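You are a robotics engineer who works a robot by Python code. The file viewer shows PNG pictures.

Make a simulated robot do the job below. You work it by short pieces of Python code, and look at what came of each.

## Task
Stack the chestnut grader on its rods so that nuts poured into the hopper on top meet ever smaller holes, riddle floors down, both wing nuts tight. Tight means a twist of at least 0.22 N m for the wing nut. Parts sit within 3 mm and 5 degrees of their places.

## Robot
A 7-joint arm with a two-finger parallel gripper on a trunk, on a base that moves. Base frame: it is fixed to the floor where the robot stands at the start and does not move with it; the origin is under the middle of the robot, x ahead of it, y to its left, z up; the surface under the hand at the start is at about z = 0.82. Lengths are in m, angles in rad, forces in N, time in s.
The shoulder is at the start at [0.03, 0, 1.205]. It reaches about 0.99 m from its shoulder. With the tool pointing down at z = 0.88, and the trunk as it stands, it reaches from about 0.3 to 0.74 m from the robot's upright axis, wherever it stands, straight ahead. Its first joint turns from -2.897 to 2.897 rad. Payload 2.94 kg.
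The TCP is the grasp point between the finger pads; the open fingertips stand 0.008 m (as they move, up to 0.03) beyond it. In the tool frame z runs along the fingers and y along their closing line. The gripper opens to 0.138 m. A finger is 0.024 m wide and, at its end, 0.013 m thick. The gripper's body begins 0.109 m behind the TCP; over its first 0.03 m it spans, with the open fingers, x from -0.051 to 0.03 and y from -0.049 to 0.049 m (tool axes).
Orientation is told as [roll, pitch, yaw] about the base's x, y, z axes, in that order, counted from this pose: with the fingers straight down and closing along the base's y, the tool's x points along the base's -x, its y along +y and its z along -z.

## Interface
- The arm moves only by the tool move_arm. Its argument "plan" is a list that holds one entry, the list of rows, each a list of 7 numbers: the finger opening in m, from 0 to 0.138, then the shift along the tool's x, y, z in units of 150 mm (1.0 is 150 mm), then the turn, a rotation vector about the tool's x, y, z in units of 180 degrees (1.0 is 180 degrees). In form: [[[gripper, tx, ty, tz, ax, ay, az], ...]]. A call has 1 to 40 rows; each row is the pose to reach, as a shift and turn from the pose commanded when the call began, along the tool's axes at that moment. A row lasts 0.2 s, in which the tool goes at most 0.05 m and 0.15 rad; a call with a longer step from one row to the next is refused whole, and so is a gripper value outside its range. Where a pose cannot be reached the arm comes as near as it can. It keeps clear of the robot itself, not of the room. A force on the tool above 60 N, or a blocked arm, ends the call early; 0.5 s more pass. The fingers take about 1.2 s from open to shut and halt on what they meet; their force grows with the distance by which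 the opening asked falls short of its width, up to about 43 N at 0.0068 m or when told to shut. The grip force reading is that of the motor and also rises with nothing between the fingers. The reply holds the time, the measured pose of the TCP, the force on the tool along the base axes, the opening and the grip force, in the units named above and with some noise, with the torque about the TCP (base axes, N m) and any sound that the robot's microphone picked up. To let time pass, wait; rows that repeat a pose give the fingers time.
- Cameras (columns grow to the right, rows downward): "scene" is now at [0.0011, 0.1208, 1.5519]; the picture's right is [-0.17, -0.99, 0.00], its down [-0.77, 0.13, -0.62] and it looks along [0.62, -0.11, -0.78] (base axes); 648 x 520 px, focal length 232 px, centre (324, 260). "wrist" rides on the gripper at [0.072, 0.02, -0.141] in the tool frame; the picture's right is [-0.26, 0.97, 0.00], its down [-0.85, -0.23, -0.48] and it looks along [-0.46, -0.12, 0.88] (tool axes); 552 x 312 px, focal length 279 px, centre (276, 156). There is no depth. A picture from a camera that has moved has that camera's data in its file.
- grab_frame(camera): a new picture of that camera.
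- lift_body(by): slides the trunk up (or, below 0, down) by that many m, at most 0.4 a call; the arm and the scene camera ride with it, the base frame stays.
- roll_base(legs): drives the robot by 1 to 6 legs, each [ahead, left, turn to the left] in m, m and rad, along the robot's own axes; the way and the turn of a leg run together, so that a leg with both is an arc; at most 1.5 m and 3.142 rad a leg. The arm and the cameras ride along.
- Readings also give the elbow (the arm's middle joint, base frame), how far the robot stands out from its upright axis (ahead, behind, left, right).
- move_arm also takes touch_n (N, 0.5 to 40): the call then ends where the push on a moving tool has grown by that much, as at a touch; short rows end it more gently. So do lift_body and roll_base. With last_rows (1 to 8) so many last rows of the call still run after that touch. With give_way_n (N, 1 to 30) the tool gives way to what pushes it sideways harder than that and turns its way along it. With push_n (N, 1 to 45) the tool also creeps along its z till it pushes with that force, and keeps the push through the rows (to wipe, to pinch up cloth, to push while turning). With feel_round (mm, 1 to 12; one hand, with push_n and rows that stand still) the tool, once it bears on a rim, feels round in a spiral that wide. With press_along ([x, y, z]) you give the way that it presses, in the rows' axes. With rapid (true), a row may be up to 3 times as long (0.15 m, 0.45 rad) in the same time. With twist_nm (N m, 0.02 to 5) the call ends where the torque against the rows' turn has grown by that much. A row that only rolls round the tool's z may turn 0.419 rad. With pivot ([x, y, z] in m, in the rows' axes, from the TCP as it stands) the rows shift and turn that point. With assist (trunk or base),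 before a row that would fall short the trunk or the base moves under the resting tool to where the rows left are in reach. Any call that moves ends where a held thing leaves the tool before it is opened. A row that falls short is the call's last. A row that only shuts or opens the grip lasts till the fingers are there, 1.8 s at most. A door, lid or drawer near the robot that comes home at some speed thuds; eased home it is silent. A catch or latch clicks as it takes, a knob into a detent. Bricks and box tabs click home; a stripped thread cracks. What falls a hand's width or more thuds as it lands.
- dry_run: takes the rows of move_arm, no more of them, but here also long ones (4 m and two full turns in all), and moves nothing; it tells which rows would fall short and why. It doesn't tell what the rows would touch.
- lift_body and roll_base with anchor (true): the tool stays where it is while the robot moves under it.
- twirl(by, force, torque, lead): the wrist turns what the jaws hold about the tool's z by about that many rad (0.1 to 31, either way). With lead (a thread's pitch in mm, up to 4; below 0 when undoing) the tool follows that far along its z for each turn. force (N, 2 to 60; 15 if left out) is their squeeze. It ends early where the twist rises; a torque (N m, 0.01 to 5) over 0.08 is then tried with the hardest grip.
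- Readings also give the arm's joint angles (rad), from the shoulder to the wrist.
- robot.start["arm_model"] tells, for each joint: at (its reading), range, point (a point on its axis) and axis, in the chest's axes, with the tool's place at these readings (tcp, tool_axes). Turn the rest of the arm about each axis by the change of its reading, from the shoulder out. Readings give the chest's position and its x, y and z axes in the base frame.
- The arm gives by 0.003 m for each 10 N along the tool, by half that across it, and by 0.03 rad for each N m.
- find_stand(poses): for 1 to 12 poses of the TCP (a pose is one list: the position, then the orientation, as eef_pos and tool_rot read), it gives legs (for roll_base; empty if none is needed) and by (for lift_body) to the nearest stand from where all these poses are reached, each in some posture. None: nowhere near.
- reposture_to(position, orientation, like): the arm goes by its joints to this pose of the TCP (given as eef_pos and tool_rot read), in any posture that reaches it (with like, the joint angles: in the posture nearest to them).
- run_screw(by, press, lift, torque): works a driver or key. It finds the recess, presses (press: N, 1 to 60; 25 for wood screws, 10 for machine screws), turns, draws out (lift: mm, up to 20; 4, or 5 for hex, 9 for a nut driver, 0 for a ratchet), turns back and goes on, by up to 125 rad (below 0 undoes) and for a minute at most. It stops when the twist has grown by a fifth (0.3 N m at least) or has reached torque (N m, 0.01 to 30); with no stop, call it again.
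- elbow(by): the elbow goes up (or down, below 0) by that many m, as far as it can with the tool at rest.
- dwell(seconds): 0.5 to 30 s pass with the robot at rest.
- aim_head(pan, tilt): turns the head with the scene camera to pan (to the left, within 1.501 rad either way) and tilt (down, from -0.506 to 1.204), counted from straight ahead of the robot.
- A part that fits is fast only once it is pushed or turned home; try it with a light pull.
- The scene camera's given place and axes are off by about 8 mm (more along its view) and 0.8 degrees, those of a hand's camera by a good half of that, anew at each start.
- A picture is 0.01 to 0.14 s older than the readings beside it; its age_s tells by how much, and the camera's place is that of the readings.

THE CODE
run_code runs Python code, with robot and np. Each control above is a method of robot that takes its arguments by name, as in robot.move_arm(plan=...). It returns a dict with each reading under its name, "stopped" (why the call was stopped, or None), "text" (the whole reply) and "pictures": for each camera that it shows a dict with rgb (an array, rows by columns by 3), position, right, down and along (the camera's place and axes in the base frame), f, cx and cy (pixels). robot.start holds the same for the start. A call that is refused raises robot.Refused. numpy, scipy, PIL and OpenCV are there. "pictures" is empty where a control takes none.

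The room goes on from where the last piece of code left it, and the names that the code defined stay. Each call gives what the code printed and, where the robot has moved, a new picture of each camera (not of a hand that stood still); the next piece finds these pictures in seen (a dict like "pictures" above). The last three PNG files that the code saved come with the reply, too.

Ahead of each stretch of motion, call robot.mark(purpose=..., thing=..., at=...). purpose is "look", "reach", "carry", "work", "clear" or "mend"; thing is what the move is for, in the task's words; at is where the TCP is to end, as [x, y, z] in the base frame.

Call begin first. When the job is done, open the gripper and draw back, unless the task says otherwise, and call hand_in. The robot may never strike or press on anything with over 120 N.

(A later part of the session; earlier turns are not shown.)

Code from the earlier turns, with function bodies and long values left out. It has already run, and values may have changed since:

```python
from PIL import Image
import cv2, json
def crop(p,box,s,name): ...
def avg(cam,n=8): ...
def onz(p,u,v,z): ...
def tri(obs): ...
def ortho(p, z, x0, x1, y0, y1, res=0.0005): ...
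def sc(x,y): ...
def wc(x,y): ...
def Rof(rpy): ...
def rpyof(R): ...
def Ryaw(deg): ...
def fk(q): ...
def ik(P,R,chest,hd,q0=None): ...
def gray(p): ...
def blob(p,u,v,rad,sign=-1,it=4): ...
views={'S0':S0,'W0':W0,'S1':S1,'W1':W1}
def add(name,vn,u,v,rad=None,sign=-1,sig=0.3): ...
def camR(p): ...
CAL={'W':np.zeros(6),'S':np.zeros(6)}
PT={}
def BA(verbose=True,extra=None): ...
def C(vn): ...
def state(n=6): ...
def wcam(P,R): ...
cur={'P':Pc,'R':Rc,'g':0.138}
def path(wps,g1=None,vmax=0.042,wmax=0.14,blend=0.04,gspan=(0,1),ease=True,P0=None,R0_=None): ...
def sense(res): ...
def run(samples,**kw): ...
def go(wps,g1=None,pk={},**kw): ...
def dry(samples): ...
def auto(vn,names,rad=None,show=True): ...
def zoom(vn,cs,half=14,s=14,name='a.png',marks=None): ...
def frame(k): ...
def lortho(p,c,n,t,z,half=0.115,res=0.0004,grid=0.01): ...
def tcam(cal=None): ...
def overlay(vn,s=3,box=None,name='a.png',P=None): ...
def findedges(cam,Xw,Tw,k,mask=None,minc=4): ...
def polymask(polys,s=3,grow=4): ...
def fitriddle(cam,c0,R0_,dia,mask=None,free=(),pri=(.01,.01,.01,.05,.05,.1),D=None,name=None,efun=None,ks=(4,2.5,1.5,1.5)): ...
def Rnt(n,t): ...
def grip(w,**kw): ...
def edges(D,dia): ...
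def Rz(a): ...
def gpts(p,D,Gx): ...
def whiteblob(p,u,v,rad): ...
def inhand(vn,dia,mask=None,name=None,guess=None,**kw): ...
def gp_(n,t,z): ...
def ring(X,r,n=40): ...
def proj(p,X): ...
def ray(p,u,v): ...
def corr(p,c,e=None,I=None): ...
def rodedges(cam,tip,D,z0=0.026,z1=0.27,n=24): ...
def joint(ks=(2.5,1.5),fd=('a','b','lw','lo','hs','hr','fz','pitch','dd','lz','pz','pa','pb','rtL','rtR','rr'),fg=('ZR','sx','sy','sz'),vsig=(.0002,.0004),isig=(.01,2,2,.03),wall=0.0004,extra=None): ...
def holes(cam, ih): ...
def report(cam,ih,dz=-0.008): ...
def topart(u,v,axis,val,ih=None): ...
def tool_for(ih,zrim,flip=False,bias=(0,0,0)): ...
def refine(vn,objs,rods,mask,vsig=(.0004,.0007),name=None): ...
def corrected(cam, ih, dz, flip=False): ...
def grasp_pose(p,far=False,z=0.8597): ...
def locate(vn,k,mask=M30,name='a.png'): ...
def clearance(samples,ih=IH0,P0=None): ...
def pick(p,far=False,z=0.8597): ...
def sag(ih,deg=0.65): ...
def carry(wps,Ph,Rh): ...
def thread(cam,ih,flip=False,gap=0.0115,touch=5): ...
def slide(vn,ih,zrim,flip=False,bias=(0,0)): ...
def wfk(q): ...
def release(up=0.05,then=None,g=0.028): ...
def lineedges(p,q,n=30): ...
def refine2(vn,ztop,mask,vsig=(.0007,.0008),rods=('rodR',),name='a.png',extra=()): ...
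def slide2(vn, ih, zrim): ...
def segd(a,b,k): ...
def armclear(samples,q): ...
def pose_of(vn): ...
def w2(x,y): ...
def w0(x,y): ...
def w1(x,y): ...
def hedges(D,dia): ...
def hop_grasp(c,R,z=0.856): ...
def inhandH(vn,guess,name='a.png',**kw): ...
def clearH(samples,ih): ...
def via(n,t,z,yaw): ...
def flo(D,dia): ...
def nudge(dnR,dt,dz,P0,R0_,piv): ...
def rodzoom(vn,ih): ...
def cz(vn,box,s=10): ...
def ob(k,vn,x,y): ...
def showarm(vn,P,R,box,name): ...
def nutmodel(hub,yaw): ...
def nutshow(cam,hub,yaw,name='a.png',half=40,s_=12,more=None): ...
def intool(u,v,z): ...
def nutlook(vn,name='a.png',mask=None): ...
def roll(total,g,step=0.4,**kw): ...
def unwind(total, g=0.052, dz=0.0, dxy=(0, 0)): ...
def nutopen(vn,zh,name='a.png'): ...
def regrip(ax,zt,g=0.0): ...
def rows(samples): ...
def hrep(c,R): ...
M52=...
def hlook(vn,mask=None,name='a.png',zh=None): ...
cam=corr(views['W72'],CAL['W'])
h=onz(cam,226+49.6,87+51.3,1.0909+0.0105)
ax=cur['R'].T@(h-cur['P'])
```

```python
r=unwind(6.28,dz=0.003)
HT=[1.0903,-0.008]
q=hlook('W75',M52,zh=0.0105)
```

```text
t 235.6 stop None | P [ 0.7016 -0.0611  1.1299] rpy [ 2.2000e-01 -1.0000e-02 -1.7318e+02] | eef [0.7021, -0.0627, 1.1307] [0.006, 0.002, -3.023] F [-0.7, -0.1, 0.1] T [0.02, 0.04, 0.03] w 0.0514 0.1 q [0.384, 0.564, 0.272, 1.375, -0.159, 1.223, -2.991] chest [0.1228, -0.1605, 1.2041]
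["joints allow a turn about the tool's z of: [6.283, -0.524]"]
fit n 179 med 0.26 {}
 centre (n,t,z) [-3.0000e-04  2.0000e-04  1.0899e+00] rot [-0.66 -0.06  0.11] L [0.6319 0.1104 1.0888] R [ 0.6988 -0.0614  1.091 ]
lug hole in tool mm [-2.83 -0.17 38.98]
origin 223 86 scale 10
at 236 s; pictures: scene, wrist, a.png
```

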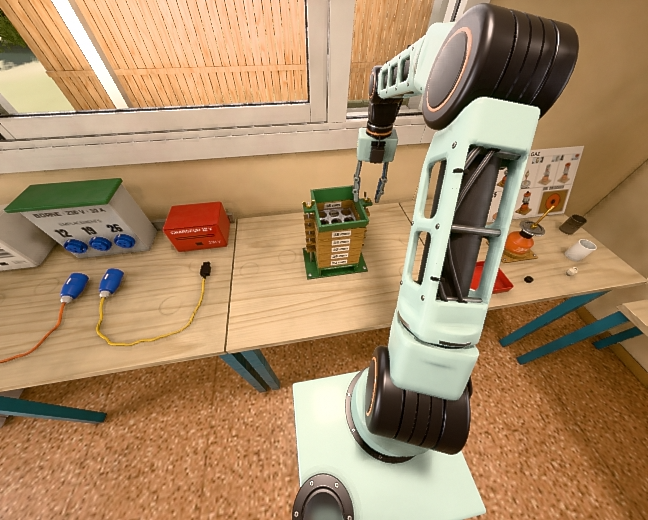

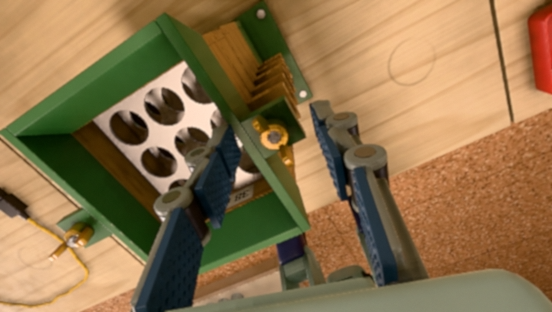

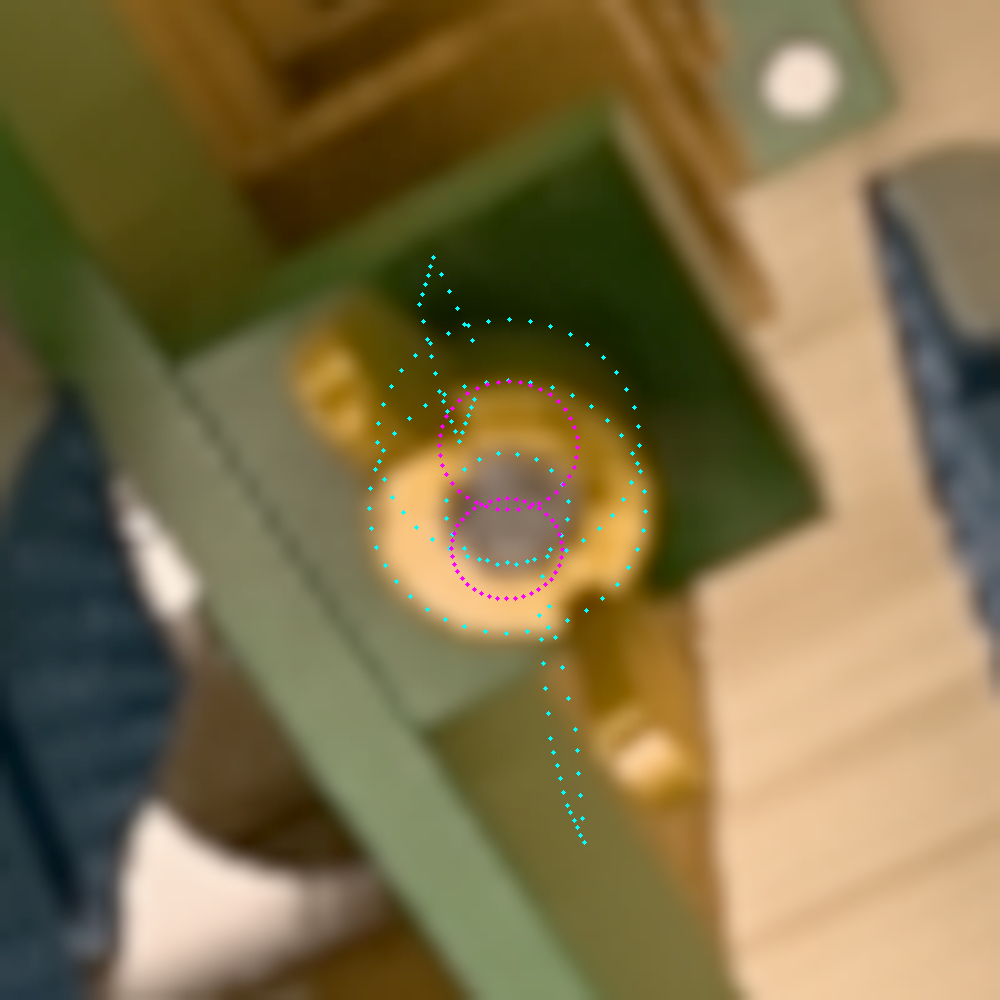

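```python
def cu(vn,u,v,h=22,s=11,gam=0.7):
    im=np.array(Image.fromarray(views[vn]['rgb']).crop((int(u)-h,int(v)-h,int(u)+h,int(v)+h)).resize((2*h*s,2*h*s),Image.BICUBIC));im=np.clip((im/255.)**gam*255,0,255).astype(np.uint8)
    cv2.putText(im,vn,(5,25),0,0.8,(255,255,255),2);return im
A=np.vstack([np.hstack([cu('W61',274,136),cu('W70',272,132),cu('W72',275,138)]),np.hstack([cu('W75',274,137),cu('W58',273,134),cu('W69',273,134)])])
Image.fromarray(A).save('a.png')
print({k:v for k,v in PT.items() if 'rod' in k})
im=avg('scene')['rgb'].astype(np.uint8);Image.fromarray(im[175:240,295:390]).resize((95*14,65*14),Image.BICUBIC).save('b.png')
```

```text
{'rodL': array([0.63238441, 0.11034058, 1.10718344]), 'rodR': array([ 0.69888825, -0.06154521,  1.10666464])}
at 236 s; pictures: a.png, b.png
```

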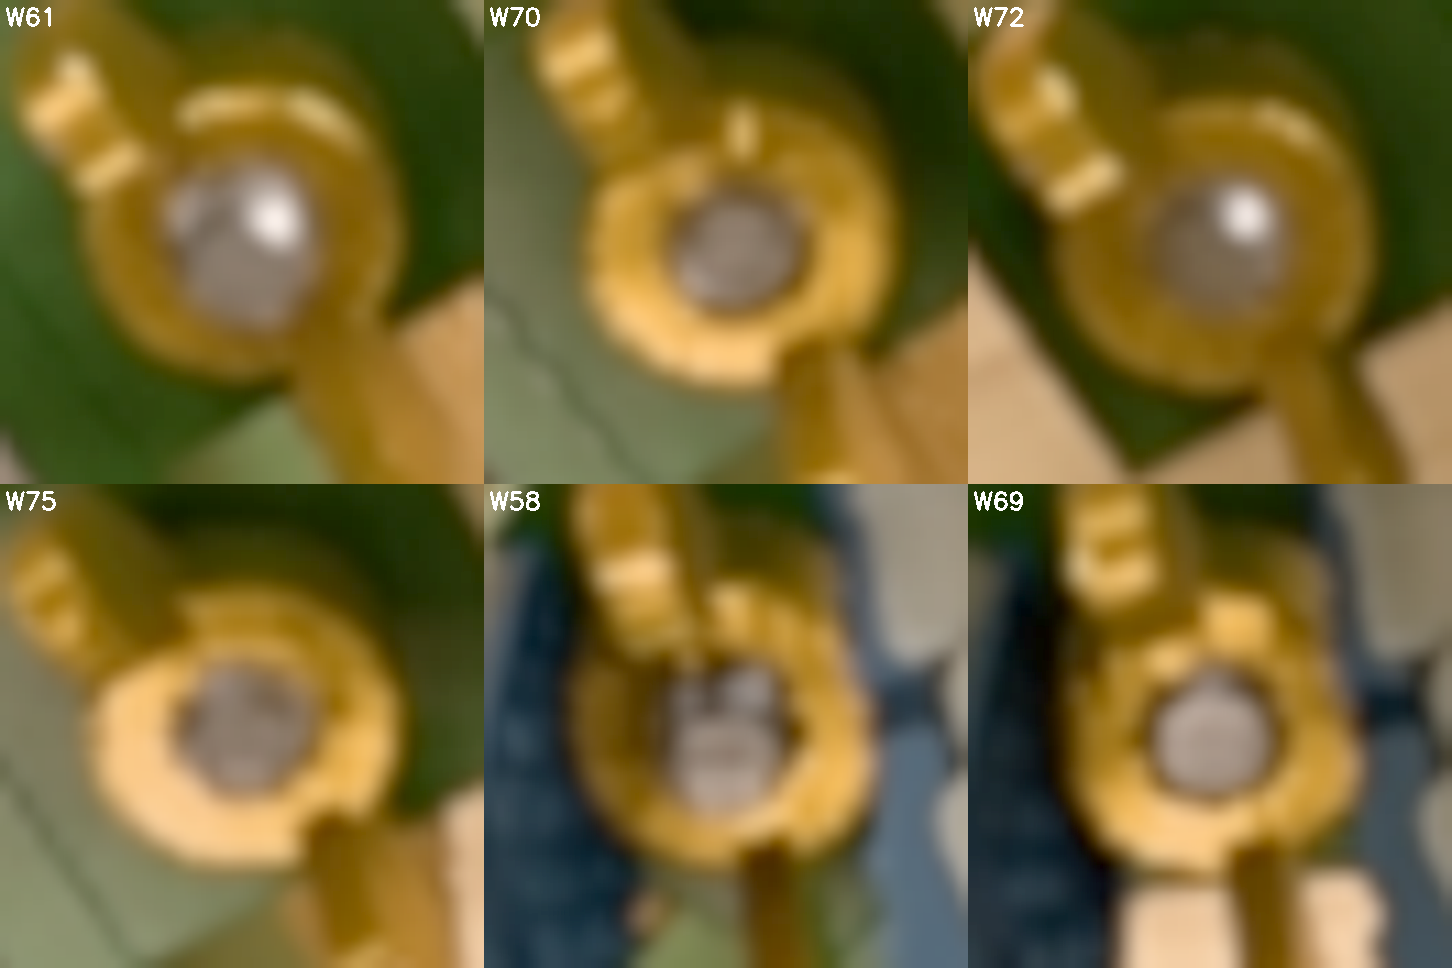

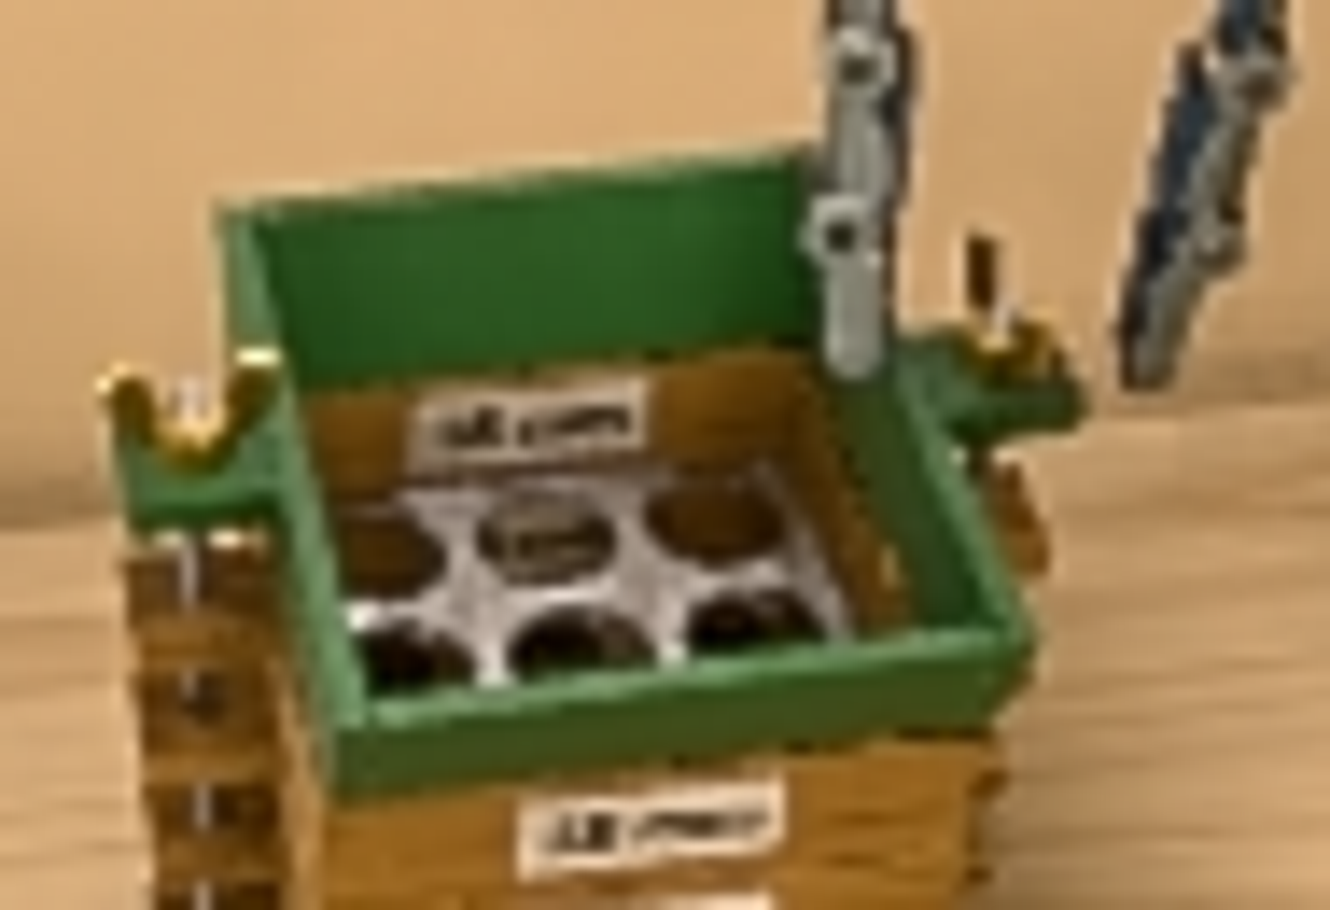

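```python
r=regrip((-0.0029,0.0004),1.1280)
r=roll(6.28,0.0,step=0.2,push_n=3,twist_nm=0.28)
q=hlook('W76')
```

```text
t 236.4 stop None | P [ 0.6977 -0.0619  1.1298] rpy [-2.0000e-01 -8.0000e-02 -1.7328e+02] | eef [0.699, -0.0632, 1.1291] [-0.005, -0.003, -3.024] F [-0.2, 0.8, -0.1] T [-0.05, -0.03, 0.04] w 0.0166 39.5 q [0.391, 0.555, 0.276, 1.396, -0.15, 1.211, -2.998] chest [0.1229, -0.1606, 1.204]
["joints allow a turn about the tool's z of: [6.283, -0.524]"]
t 243.3 stop None | P [ 0.6984 -0.0615  1.1281] rpy [ 5.0000e-02 -0.0000e+00 -1.7322e+02] | eef [0.6979, -0.0618, 1.1282] [0.002, -0.001, -3.024] F [-0.2, 0.2, 2.6] T [-0.02, -0.03, 0.07] w 0.0166 42.2 q [-0.372, 0.723, -0.944, 1.396, 0.586, 1.316, 2.793] chest [0.1226, -0.1607, 1.2041]
["joints allow a turn about the tool's z of: [0.349, -6.283]"]
fit n 127 med 0.19 {}
 centre (n,t,z) [-3.0000e-04 -1.0000e-04  1.0906e+00] rot [-0.25 -0.36 -0.02] L [0.6322 0.1102 1.0902] R [ 0.6987 -0.0618  1.091 ]
lug hole in tool mm [ 0.27  0.33 37.06]
origin 223 84 scale 10
at 243 s; pictures: scene, wrist, a.png
```

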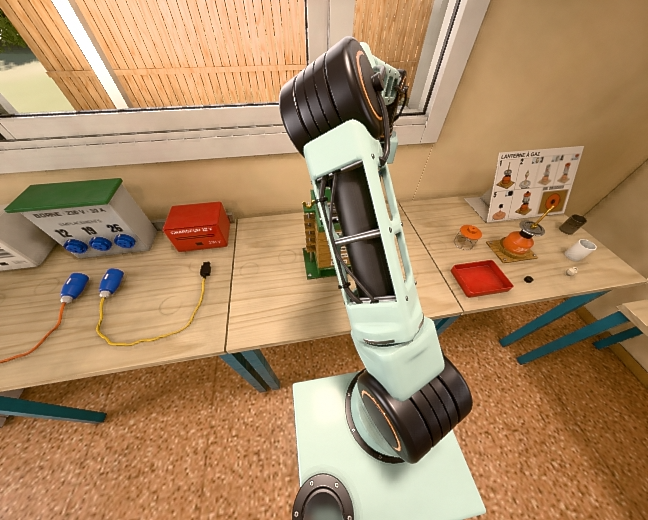

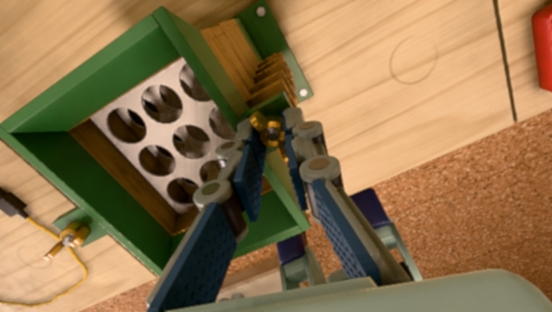

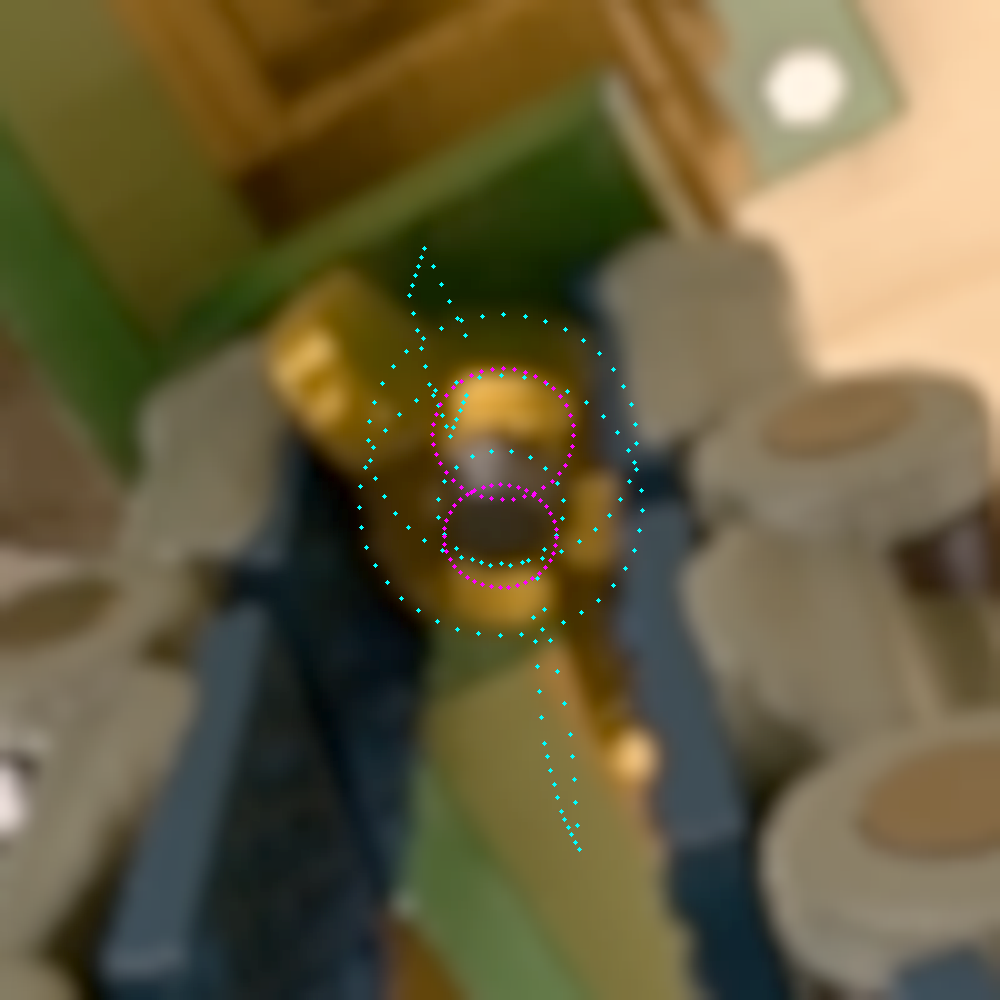

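```python
r=unwind(6.28,dz=0.003)
HT=[1.0900,-0.003]
q=hlook('W77',M52,zh=0.0105)
```

```text
t 247.8 stop None | P [ 0.6971 -0.0623  1.1294] rpy [   0.24   -0.38 -173.38] | eef [0.6974, -0.0625, 1.1288] [0.004, -0.005, -3.025] F [0.2, 0.4, 0.0] T [0.01, -0.03, -0.01] w 0.0518 0.5 q [0.449, 0.571, 0.37, 1.391, -0.213, 1.223, -2.951] chest [0.1232, -0.162, 1.2059]
["joints allow a turn about the tool's z of: [6.283, -0.524]"]
fit n 179 med 0.24 {}
 centre (n,t,z) [-1.6000e-03 -2.0000e-04  1.0903e+00] rot [-0.31 -0.18  0.06] L [0.6309 0.1096 1.0898] R [ 0.6976 -0.0623  1.0908]
lug hole in tool mm [ 0.74 -0.15 38.6 ]
origin 222 82 scale 10
at 248 s; pictures: scene, wrist, a.png
```

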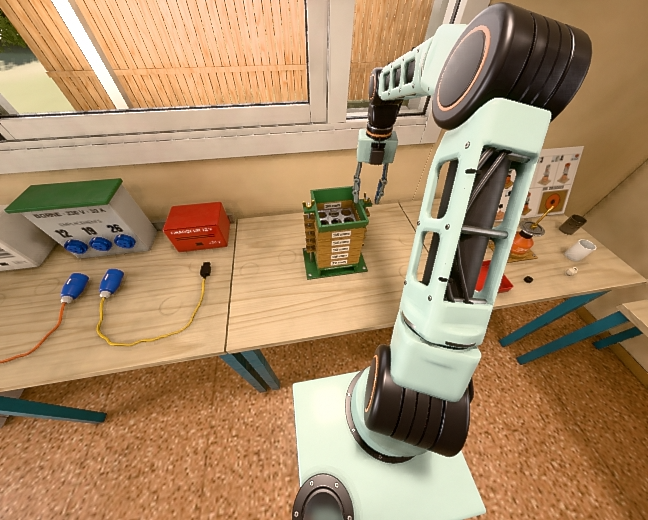

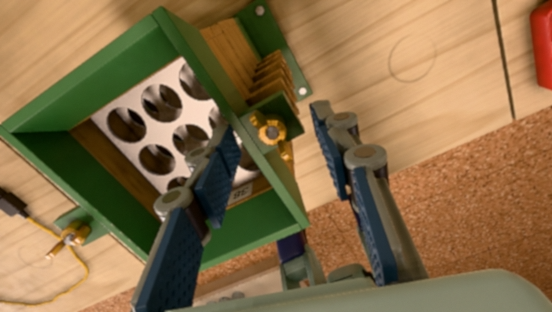

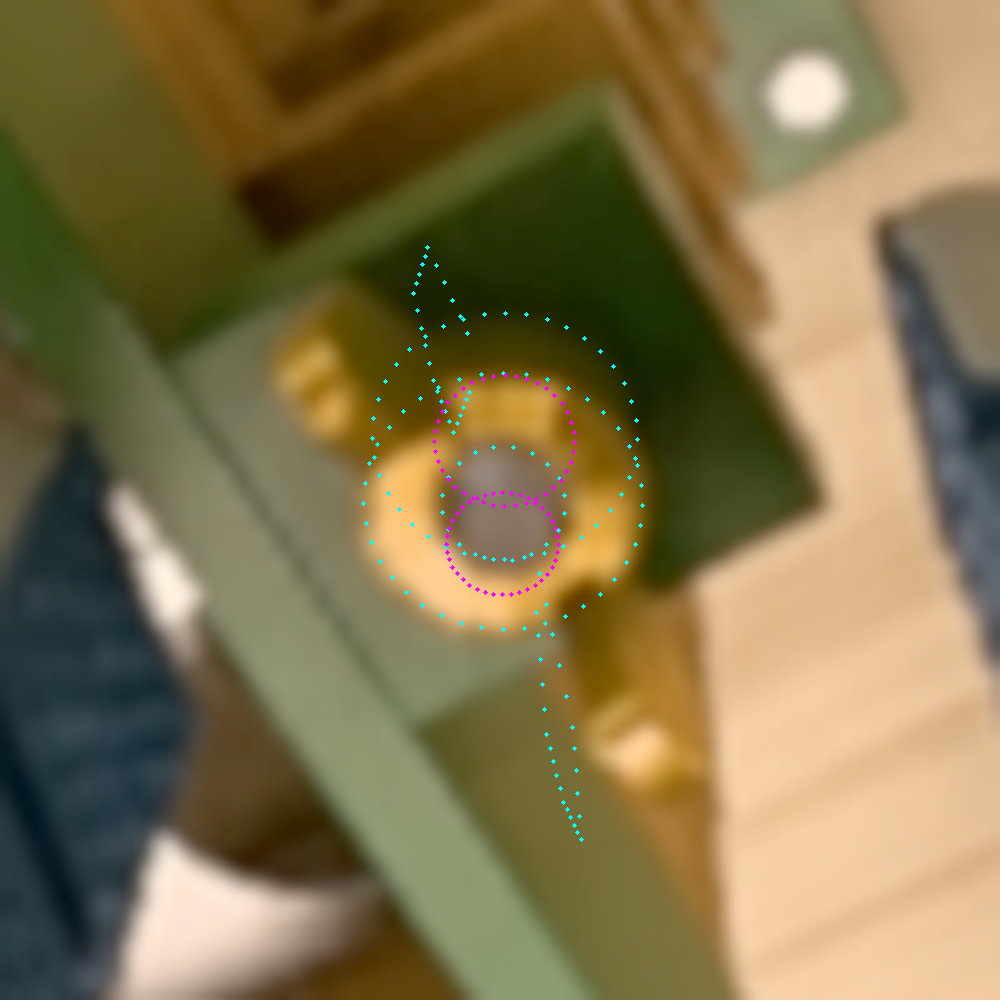

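```python
r=regrip((0.0006,0.0003),1.1280)
r=roll(6.28,0.0,step=0.158,push_n=2,twist_nm=0.3)
q=hlook('W78')
```

```text
t 248.7 stop None | P [ 0.6975 -0.062   1.128 ] rpy [-4.0000e-01  1.0000e-02 -1.7318e+02] | eef [0.6976, -0.0629, 1.1293] [-0.006, 0.0, -3.024] F [-0.6, -1.6, 0.2] T [-0.02, 0.06, 0.04] w 0.0167 39.9 q [0.457, 0.567, 0.374, 1.4, -0.204, 1.211, -2.958] chest [0.1231, -0.1621, 1.2058]
["joints allow a turn about the tool's z of: [6.283, -0.524]"]
t 256.6 stop stopped in row 28: the torque grew by the amount asked; the commanded pose is now the measured one | P [ 0.6999 -0.0644  1.1279] rpy [  0.56  -0.21 -57.4 ] | eef [0.701, -0.0631, 1.1278] [0.008, -0.003, -1.003] F [0.9, 1.0, 0.4] T [-0.04, -0.02, -0.11] w 0.0167 43.0 q [-0.096, 0.581, -0.461, 1.401, 0.265, 1.21, 0.977] chest [0.1232, -0.1618, 1.2058]
["joints allow a turn about the tool's z of: [2.443, -4.712]", 'stopped in row 28: the torque grew by the amount asked; the commanded pose is now the measured one']
fit n 58 med 0.15 {}
 centre (n,t,z) [ 5.0000e-04 -2.3000e-03  1.0906e+00] rot [ 0.62 -0.    0.08] L [0.6335 0.1084 1.0916] R [ 0.7003 -0.0635  1.0896]
lug hole in tool mm [ 0.71  0.48 38.23]
origin 223 84 scale 10
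at 257 s; pictures: scene, wrist, a.png
```

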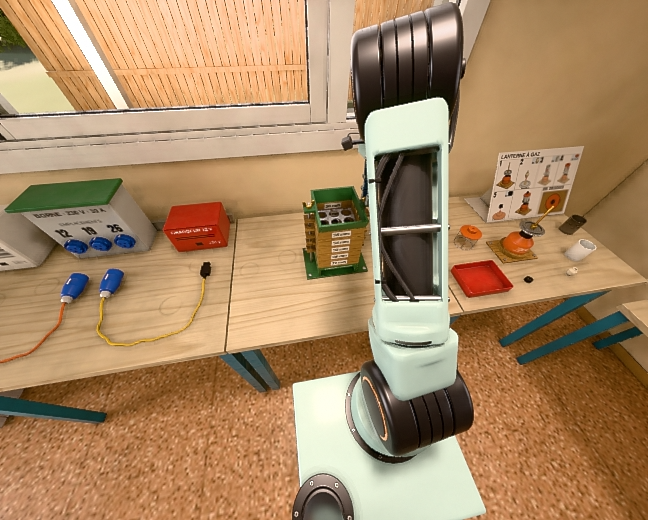

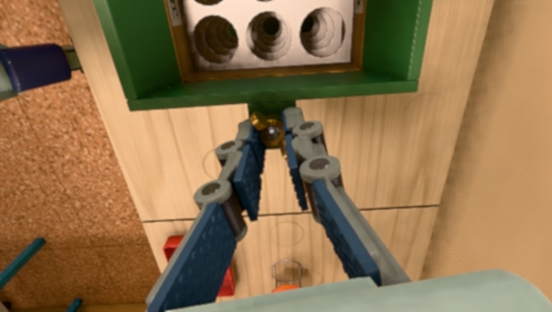

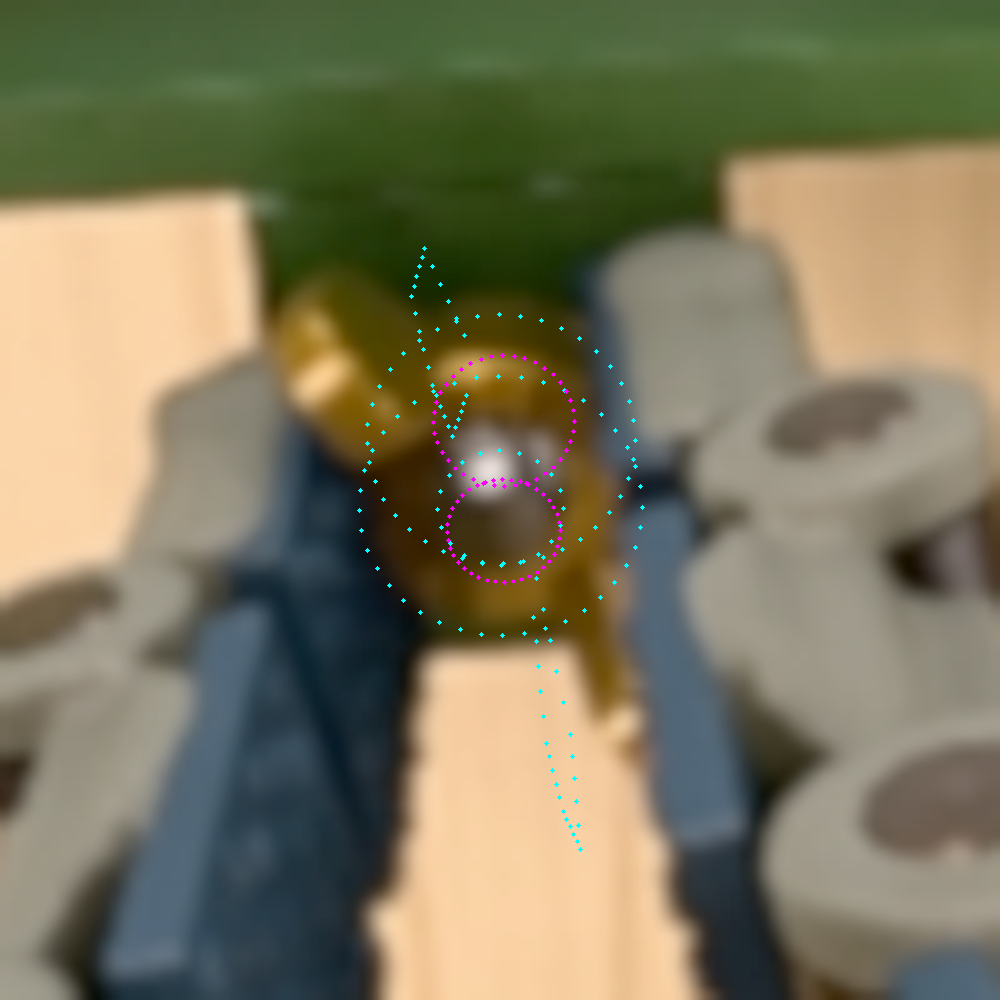

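```python
pl=[[0,0,0,0,0,0,a/np.pi] for a in (0.03,0.06,0.09,0.12,0.15)]
r=robot.move_arm(plan=[pl],twist_nm=0.52);sense(r)
q=hlook('W79')
```

```text
t 257.8 stop stopped in row 3: the torque grew by the amount asked; the commanded pose is now the measured one | P [ 0.6987 -0.0629  1.1272] rpy [  0.35  -0.36 -59.71] | eef [0.7009, -0.0627, 1.1278] [0.005, -0.005, -1.043] F [0.1, 0.3, 0.9] T [-0.05, 0.12, 0.2] w 0.0173 43.2 q [-0.103, 0.585, -0.469, 1.4, 0.265, 1.215, 1.018] chest [0.1233, -0.1619, 1.2059]
["joints allow a turn about the tool's z of: [2.443, -4.712]", 'stopped in row 3: the torque grew by the amount asked; the commanded pose is now the measured one']
fit n 60 med 0.14 {}
 centre (n,t,z) [-0.0000e+00 -9.0000e-04  1.0901e+00] rot [ 0.76 -0.    0.07] L [0.6326 0.1095 1.0913] R [ 0.6993 -0.0624  1.0889]
lug hole in tool mm [ 0.37  0.5  38.35]
origin 223 84 scale 10
at 258 s; pictures: scene, wrist, a.png
```

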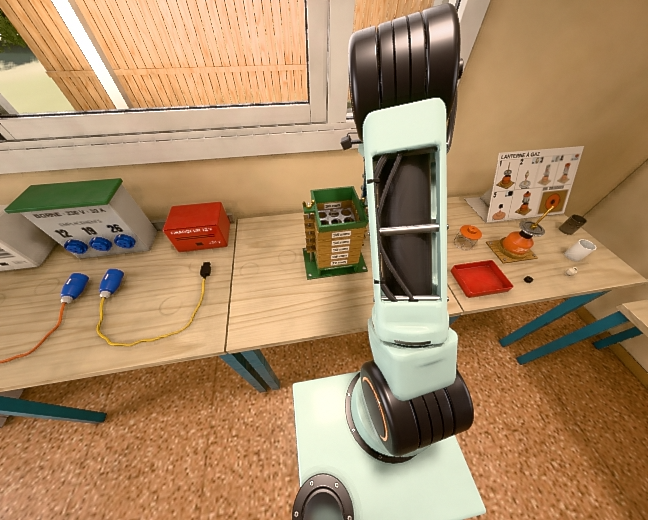

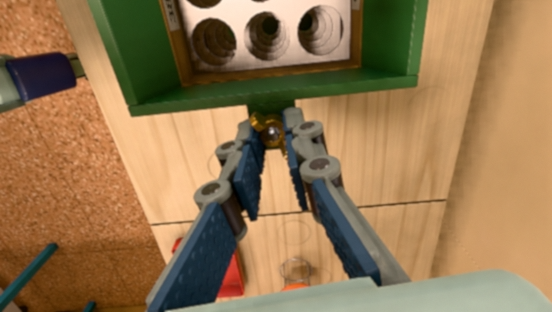

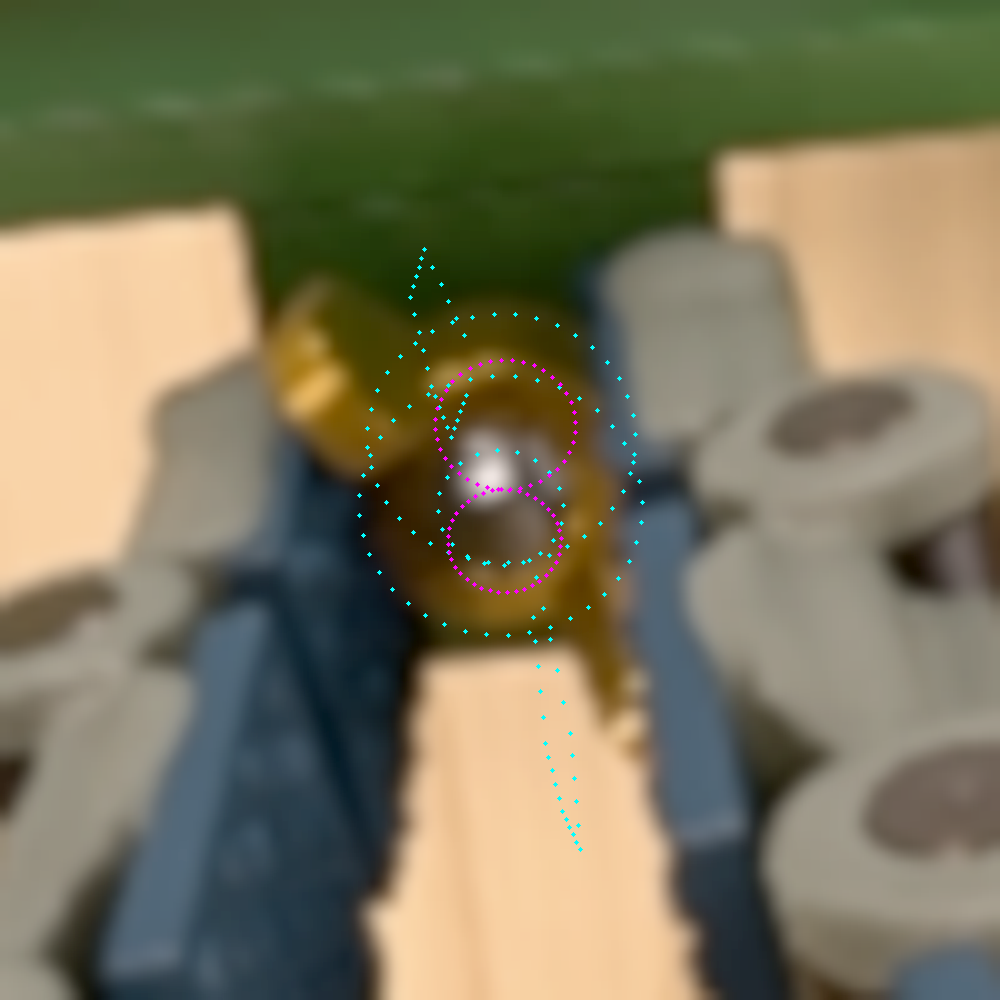

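```python
ims=[]
for vn in ('W70','W77'):
    cm=corr(views[vn],CAL['W']);nutshow(cm,np.r_[0.6324,0.1103,1.1003],-66.5,half=36,s_=10,name='t.png');ims.append(np.array(Image.open('t.png')))
import os;os.remove('t.png')
Image.fromarray(np.hstack(ims)).save('a.png')
```

```text
origin 56 208 scale 10
origin 36 199 scale 10
at 258 s; pictures: a.png
```

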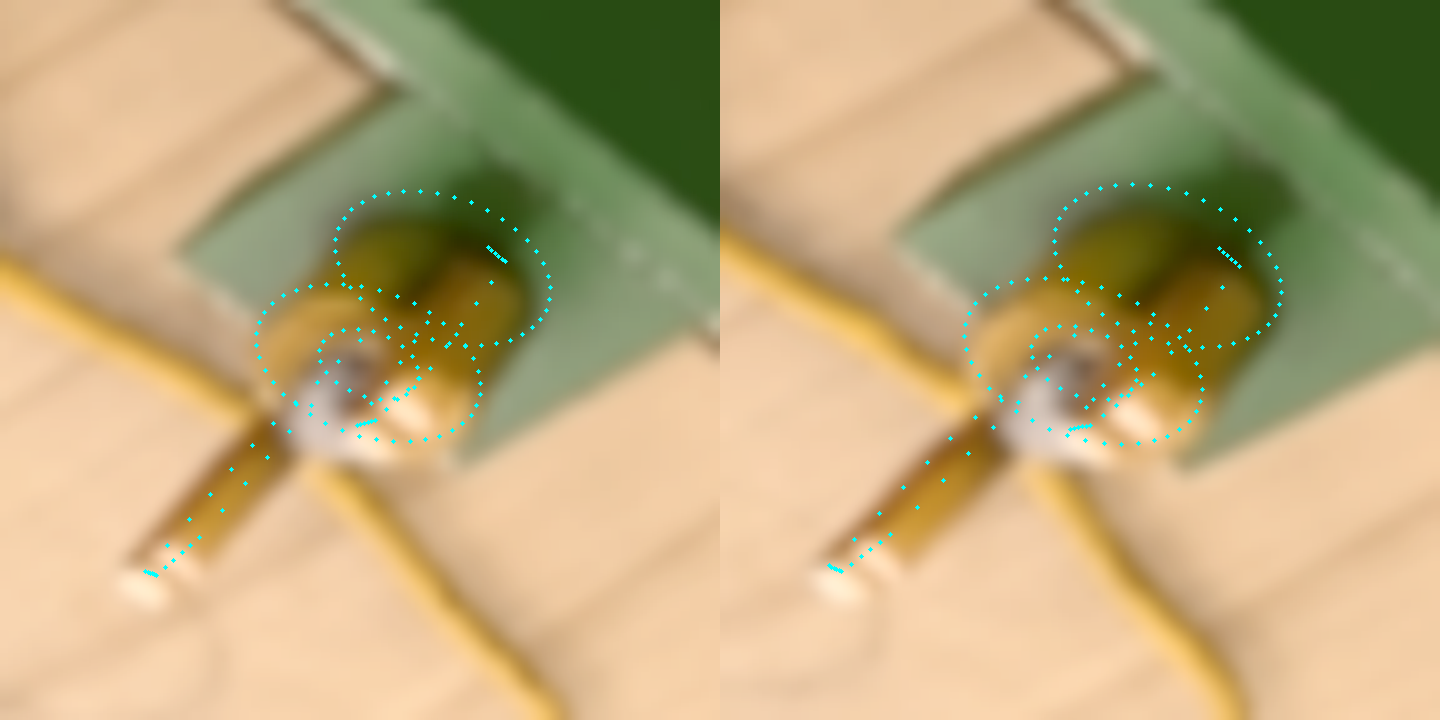

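```python
robot.mark(purpose='clear',thing='wing nut',at=cur['P'].tolist())
r=robot.move_arm(plan=[[[0.044,0,0,0,0,0,0]]]);cur['g']=0.044;sense(r)
P0=cur['P'].copy();y0=np.degrees(rpyof(cur['R'])[2]);PL=np.r_[0.6328,0.1098,1.1315]
wps=[(P0+[0,0,0.045],Ryaw(y0)),(np.r_[PL[:2],1.173],Ryaw(-90)),(PL,Ryaw(-90))]
S=path(wps,0.052,vmax=0.032,blend=0.02)
for s in S: print(s[1].round(3),np.degrees(rpyof(s[2])).round(0))
robot.mark(purpose='reach',thing='wing nut',at=PL.tolist())
r=run(S)
HT=[1.0898,0.0]
q=hlook('W80',M52,zh=0.0105)
```

```text
t 258.6 stop None | P [ 0.6986 -0.0629  1.1272] rpy [  0.34  -0.36 -59.7 ] | eef [0.7008, -0.0627, 1.1278] [0.005, -0.005, -1.043] F [-0.3, 0.7, -0.8] T [-0.03, 0.01, 0.01] w 0.044 0.6 q [-0.103, 0.585, -0.469, 1.398, 0.265, 1.215, 1.018] chest [0.1232, -0.1619, 1.2059]
['mean force: [-0.06, 0.07, -0.16]', "joints allow a turn about the tool's z of: [2.443, -4.712]"]
[ 0.699 -0.063  1.145] [  0.  -0. -60.]
[ 0.694 -0.051  1.171] [  0.  -0. -62.]
[ 0.683 -0.022  1.172] [  0.   0. -67.]
[0.671 0.008 1.173] [  0.   0. -72.]
[0.66  0.038 1.173] [  0.   0. -77.]
[0.649 0.068 1.173] [  0.   0. -83.]
[0.637 0.098 1.172] [  0.   0. -88.]
[0.633 0.11  1.146] [  0.   0. -90.]
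[0.633 0.11  1.132] [  0.   0. -90.]
t 261.2 stop None | P [0.6321 0.1093 1.1318] rpy [ 1.300e-01  2.000e-02 -9.028e+01] | eef [0.6321, 0.108, 1.1329] [0.003, 0.0, -1.577] F [0.0, -0.3, 0.6] T [-0.03, 0.02, 0.01] w 0.0522 0.1 q [-0.475, 0.567, -0.518, 1.426, 0.288, 1.222, 1.868] chest [0.1233, -0.1619, 1.2059]
["joints allow a turn about the tool's z of: [1.571, -5.76]"]
fit n 117 med 0.15 {}
 centre (n,t,z) [-2.0000e-04 -2.0000e-03  1.0889e+00] rot [0.05 0.05 0.05] L [0.6329 0.1084 1.0889] R [ 0.6996 -0.0635  1.0888]
lug hole in tool mm [-0.85  0.69 42.88]
origin 224 81 scale 10
at 261 s; pictures: scene, wrist, a.png
```

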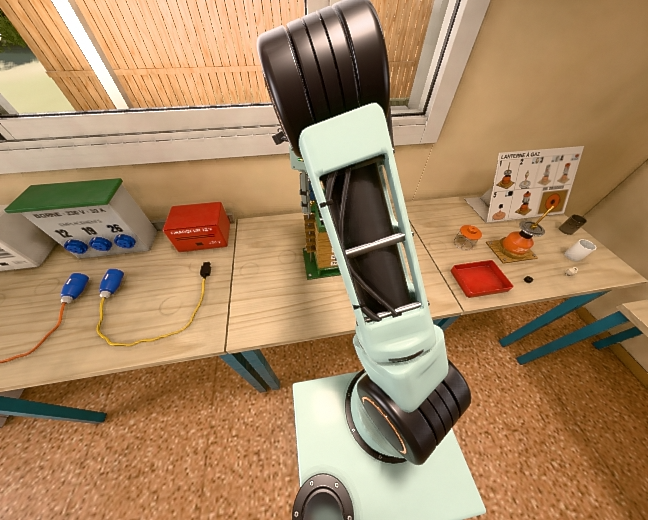

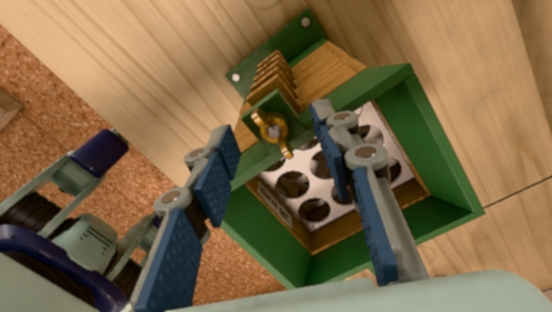

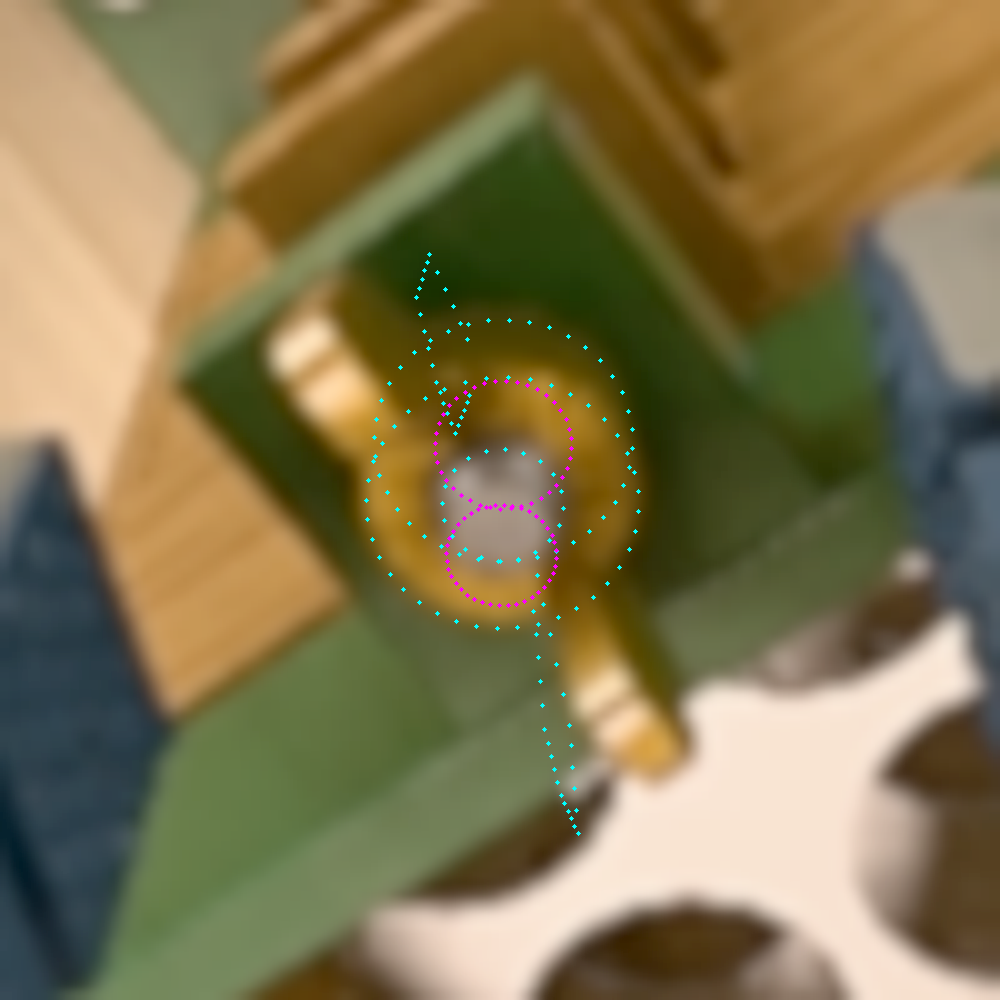

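```python
r=regrip((-0.0005,0.0007),1.1265)
views['W81']=avg('wrist')
robot.mark(purpose='work',thing='wing nut',at=cur['P'].tolist())
r=roll(1.0,0.0,step=0.025,twist_nm=0.34)
q=hlook('W82')
Image.fromarray(np.hstack([cu('W81',274,134,h=36,s=10),cu('W82',274,134,h=36,s=10)])).save('b.png')
```

```text
t 262.1 stop None | P [0.633  0.1086 1.1281] rpy [-6.000e-02  8.000e-02 -9.029e+01] | eef [0.633, 0.1077, 1.1267] [0.001, 0.0, -1.577] F [-1.9, 1.6, 0.9] T [-0.02, 0.06, 0.0] w 0.0166 42.3 q [-0.471, 0.574, -0.517, 1.429, 0.291, 1.215, 1.864] chest [0.1229, -0.1617, 1.2059]
["joints allow a turn about the tool's z of: [1.571, -5.76]"]
t 263.2 stop stopped in row 3: the torque grew by the amount asked; the commanded pose is now the measured one | P [0.6328 0.109  1.1281] rpy [-2.400e-01  8.000e-02 -9.185e+01] | eef [0.6331, 0.1077, 1.1267] [-0.003, 0.0, -1.606] F [-0.5, 0.0, 1.1] T [0.01, 0.02, -0.05] w 0.0166 42.9 q [-0.473, 0.576, -0.52, 1.426, 0.295, 1.22, 1.89] chest [0.1232, -0.1619, 1.2059]
["joints allow a turn about the tool's z of: [1.571, -5.76]", 'stopped in row 3: the torque grew by the amount asked; the commanded pose is now the measured one']
fit n 80 med 0.21 {}
 centre (n,t,z) [-3.0000e-04 -2.0000e-04  1.0903e+00] rot [-0.38 -0.53  0.15] L [0.6319 0.11   1.0897] R [ 0.6989 -0.0618  1.0909]
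lug hole in tool mm [ 0.89 -0.75 38.43]
origin 223 84 scale 10
at 263 s; pictures: scene, wrist, a.png, b.png
```

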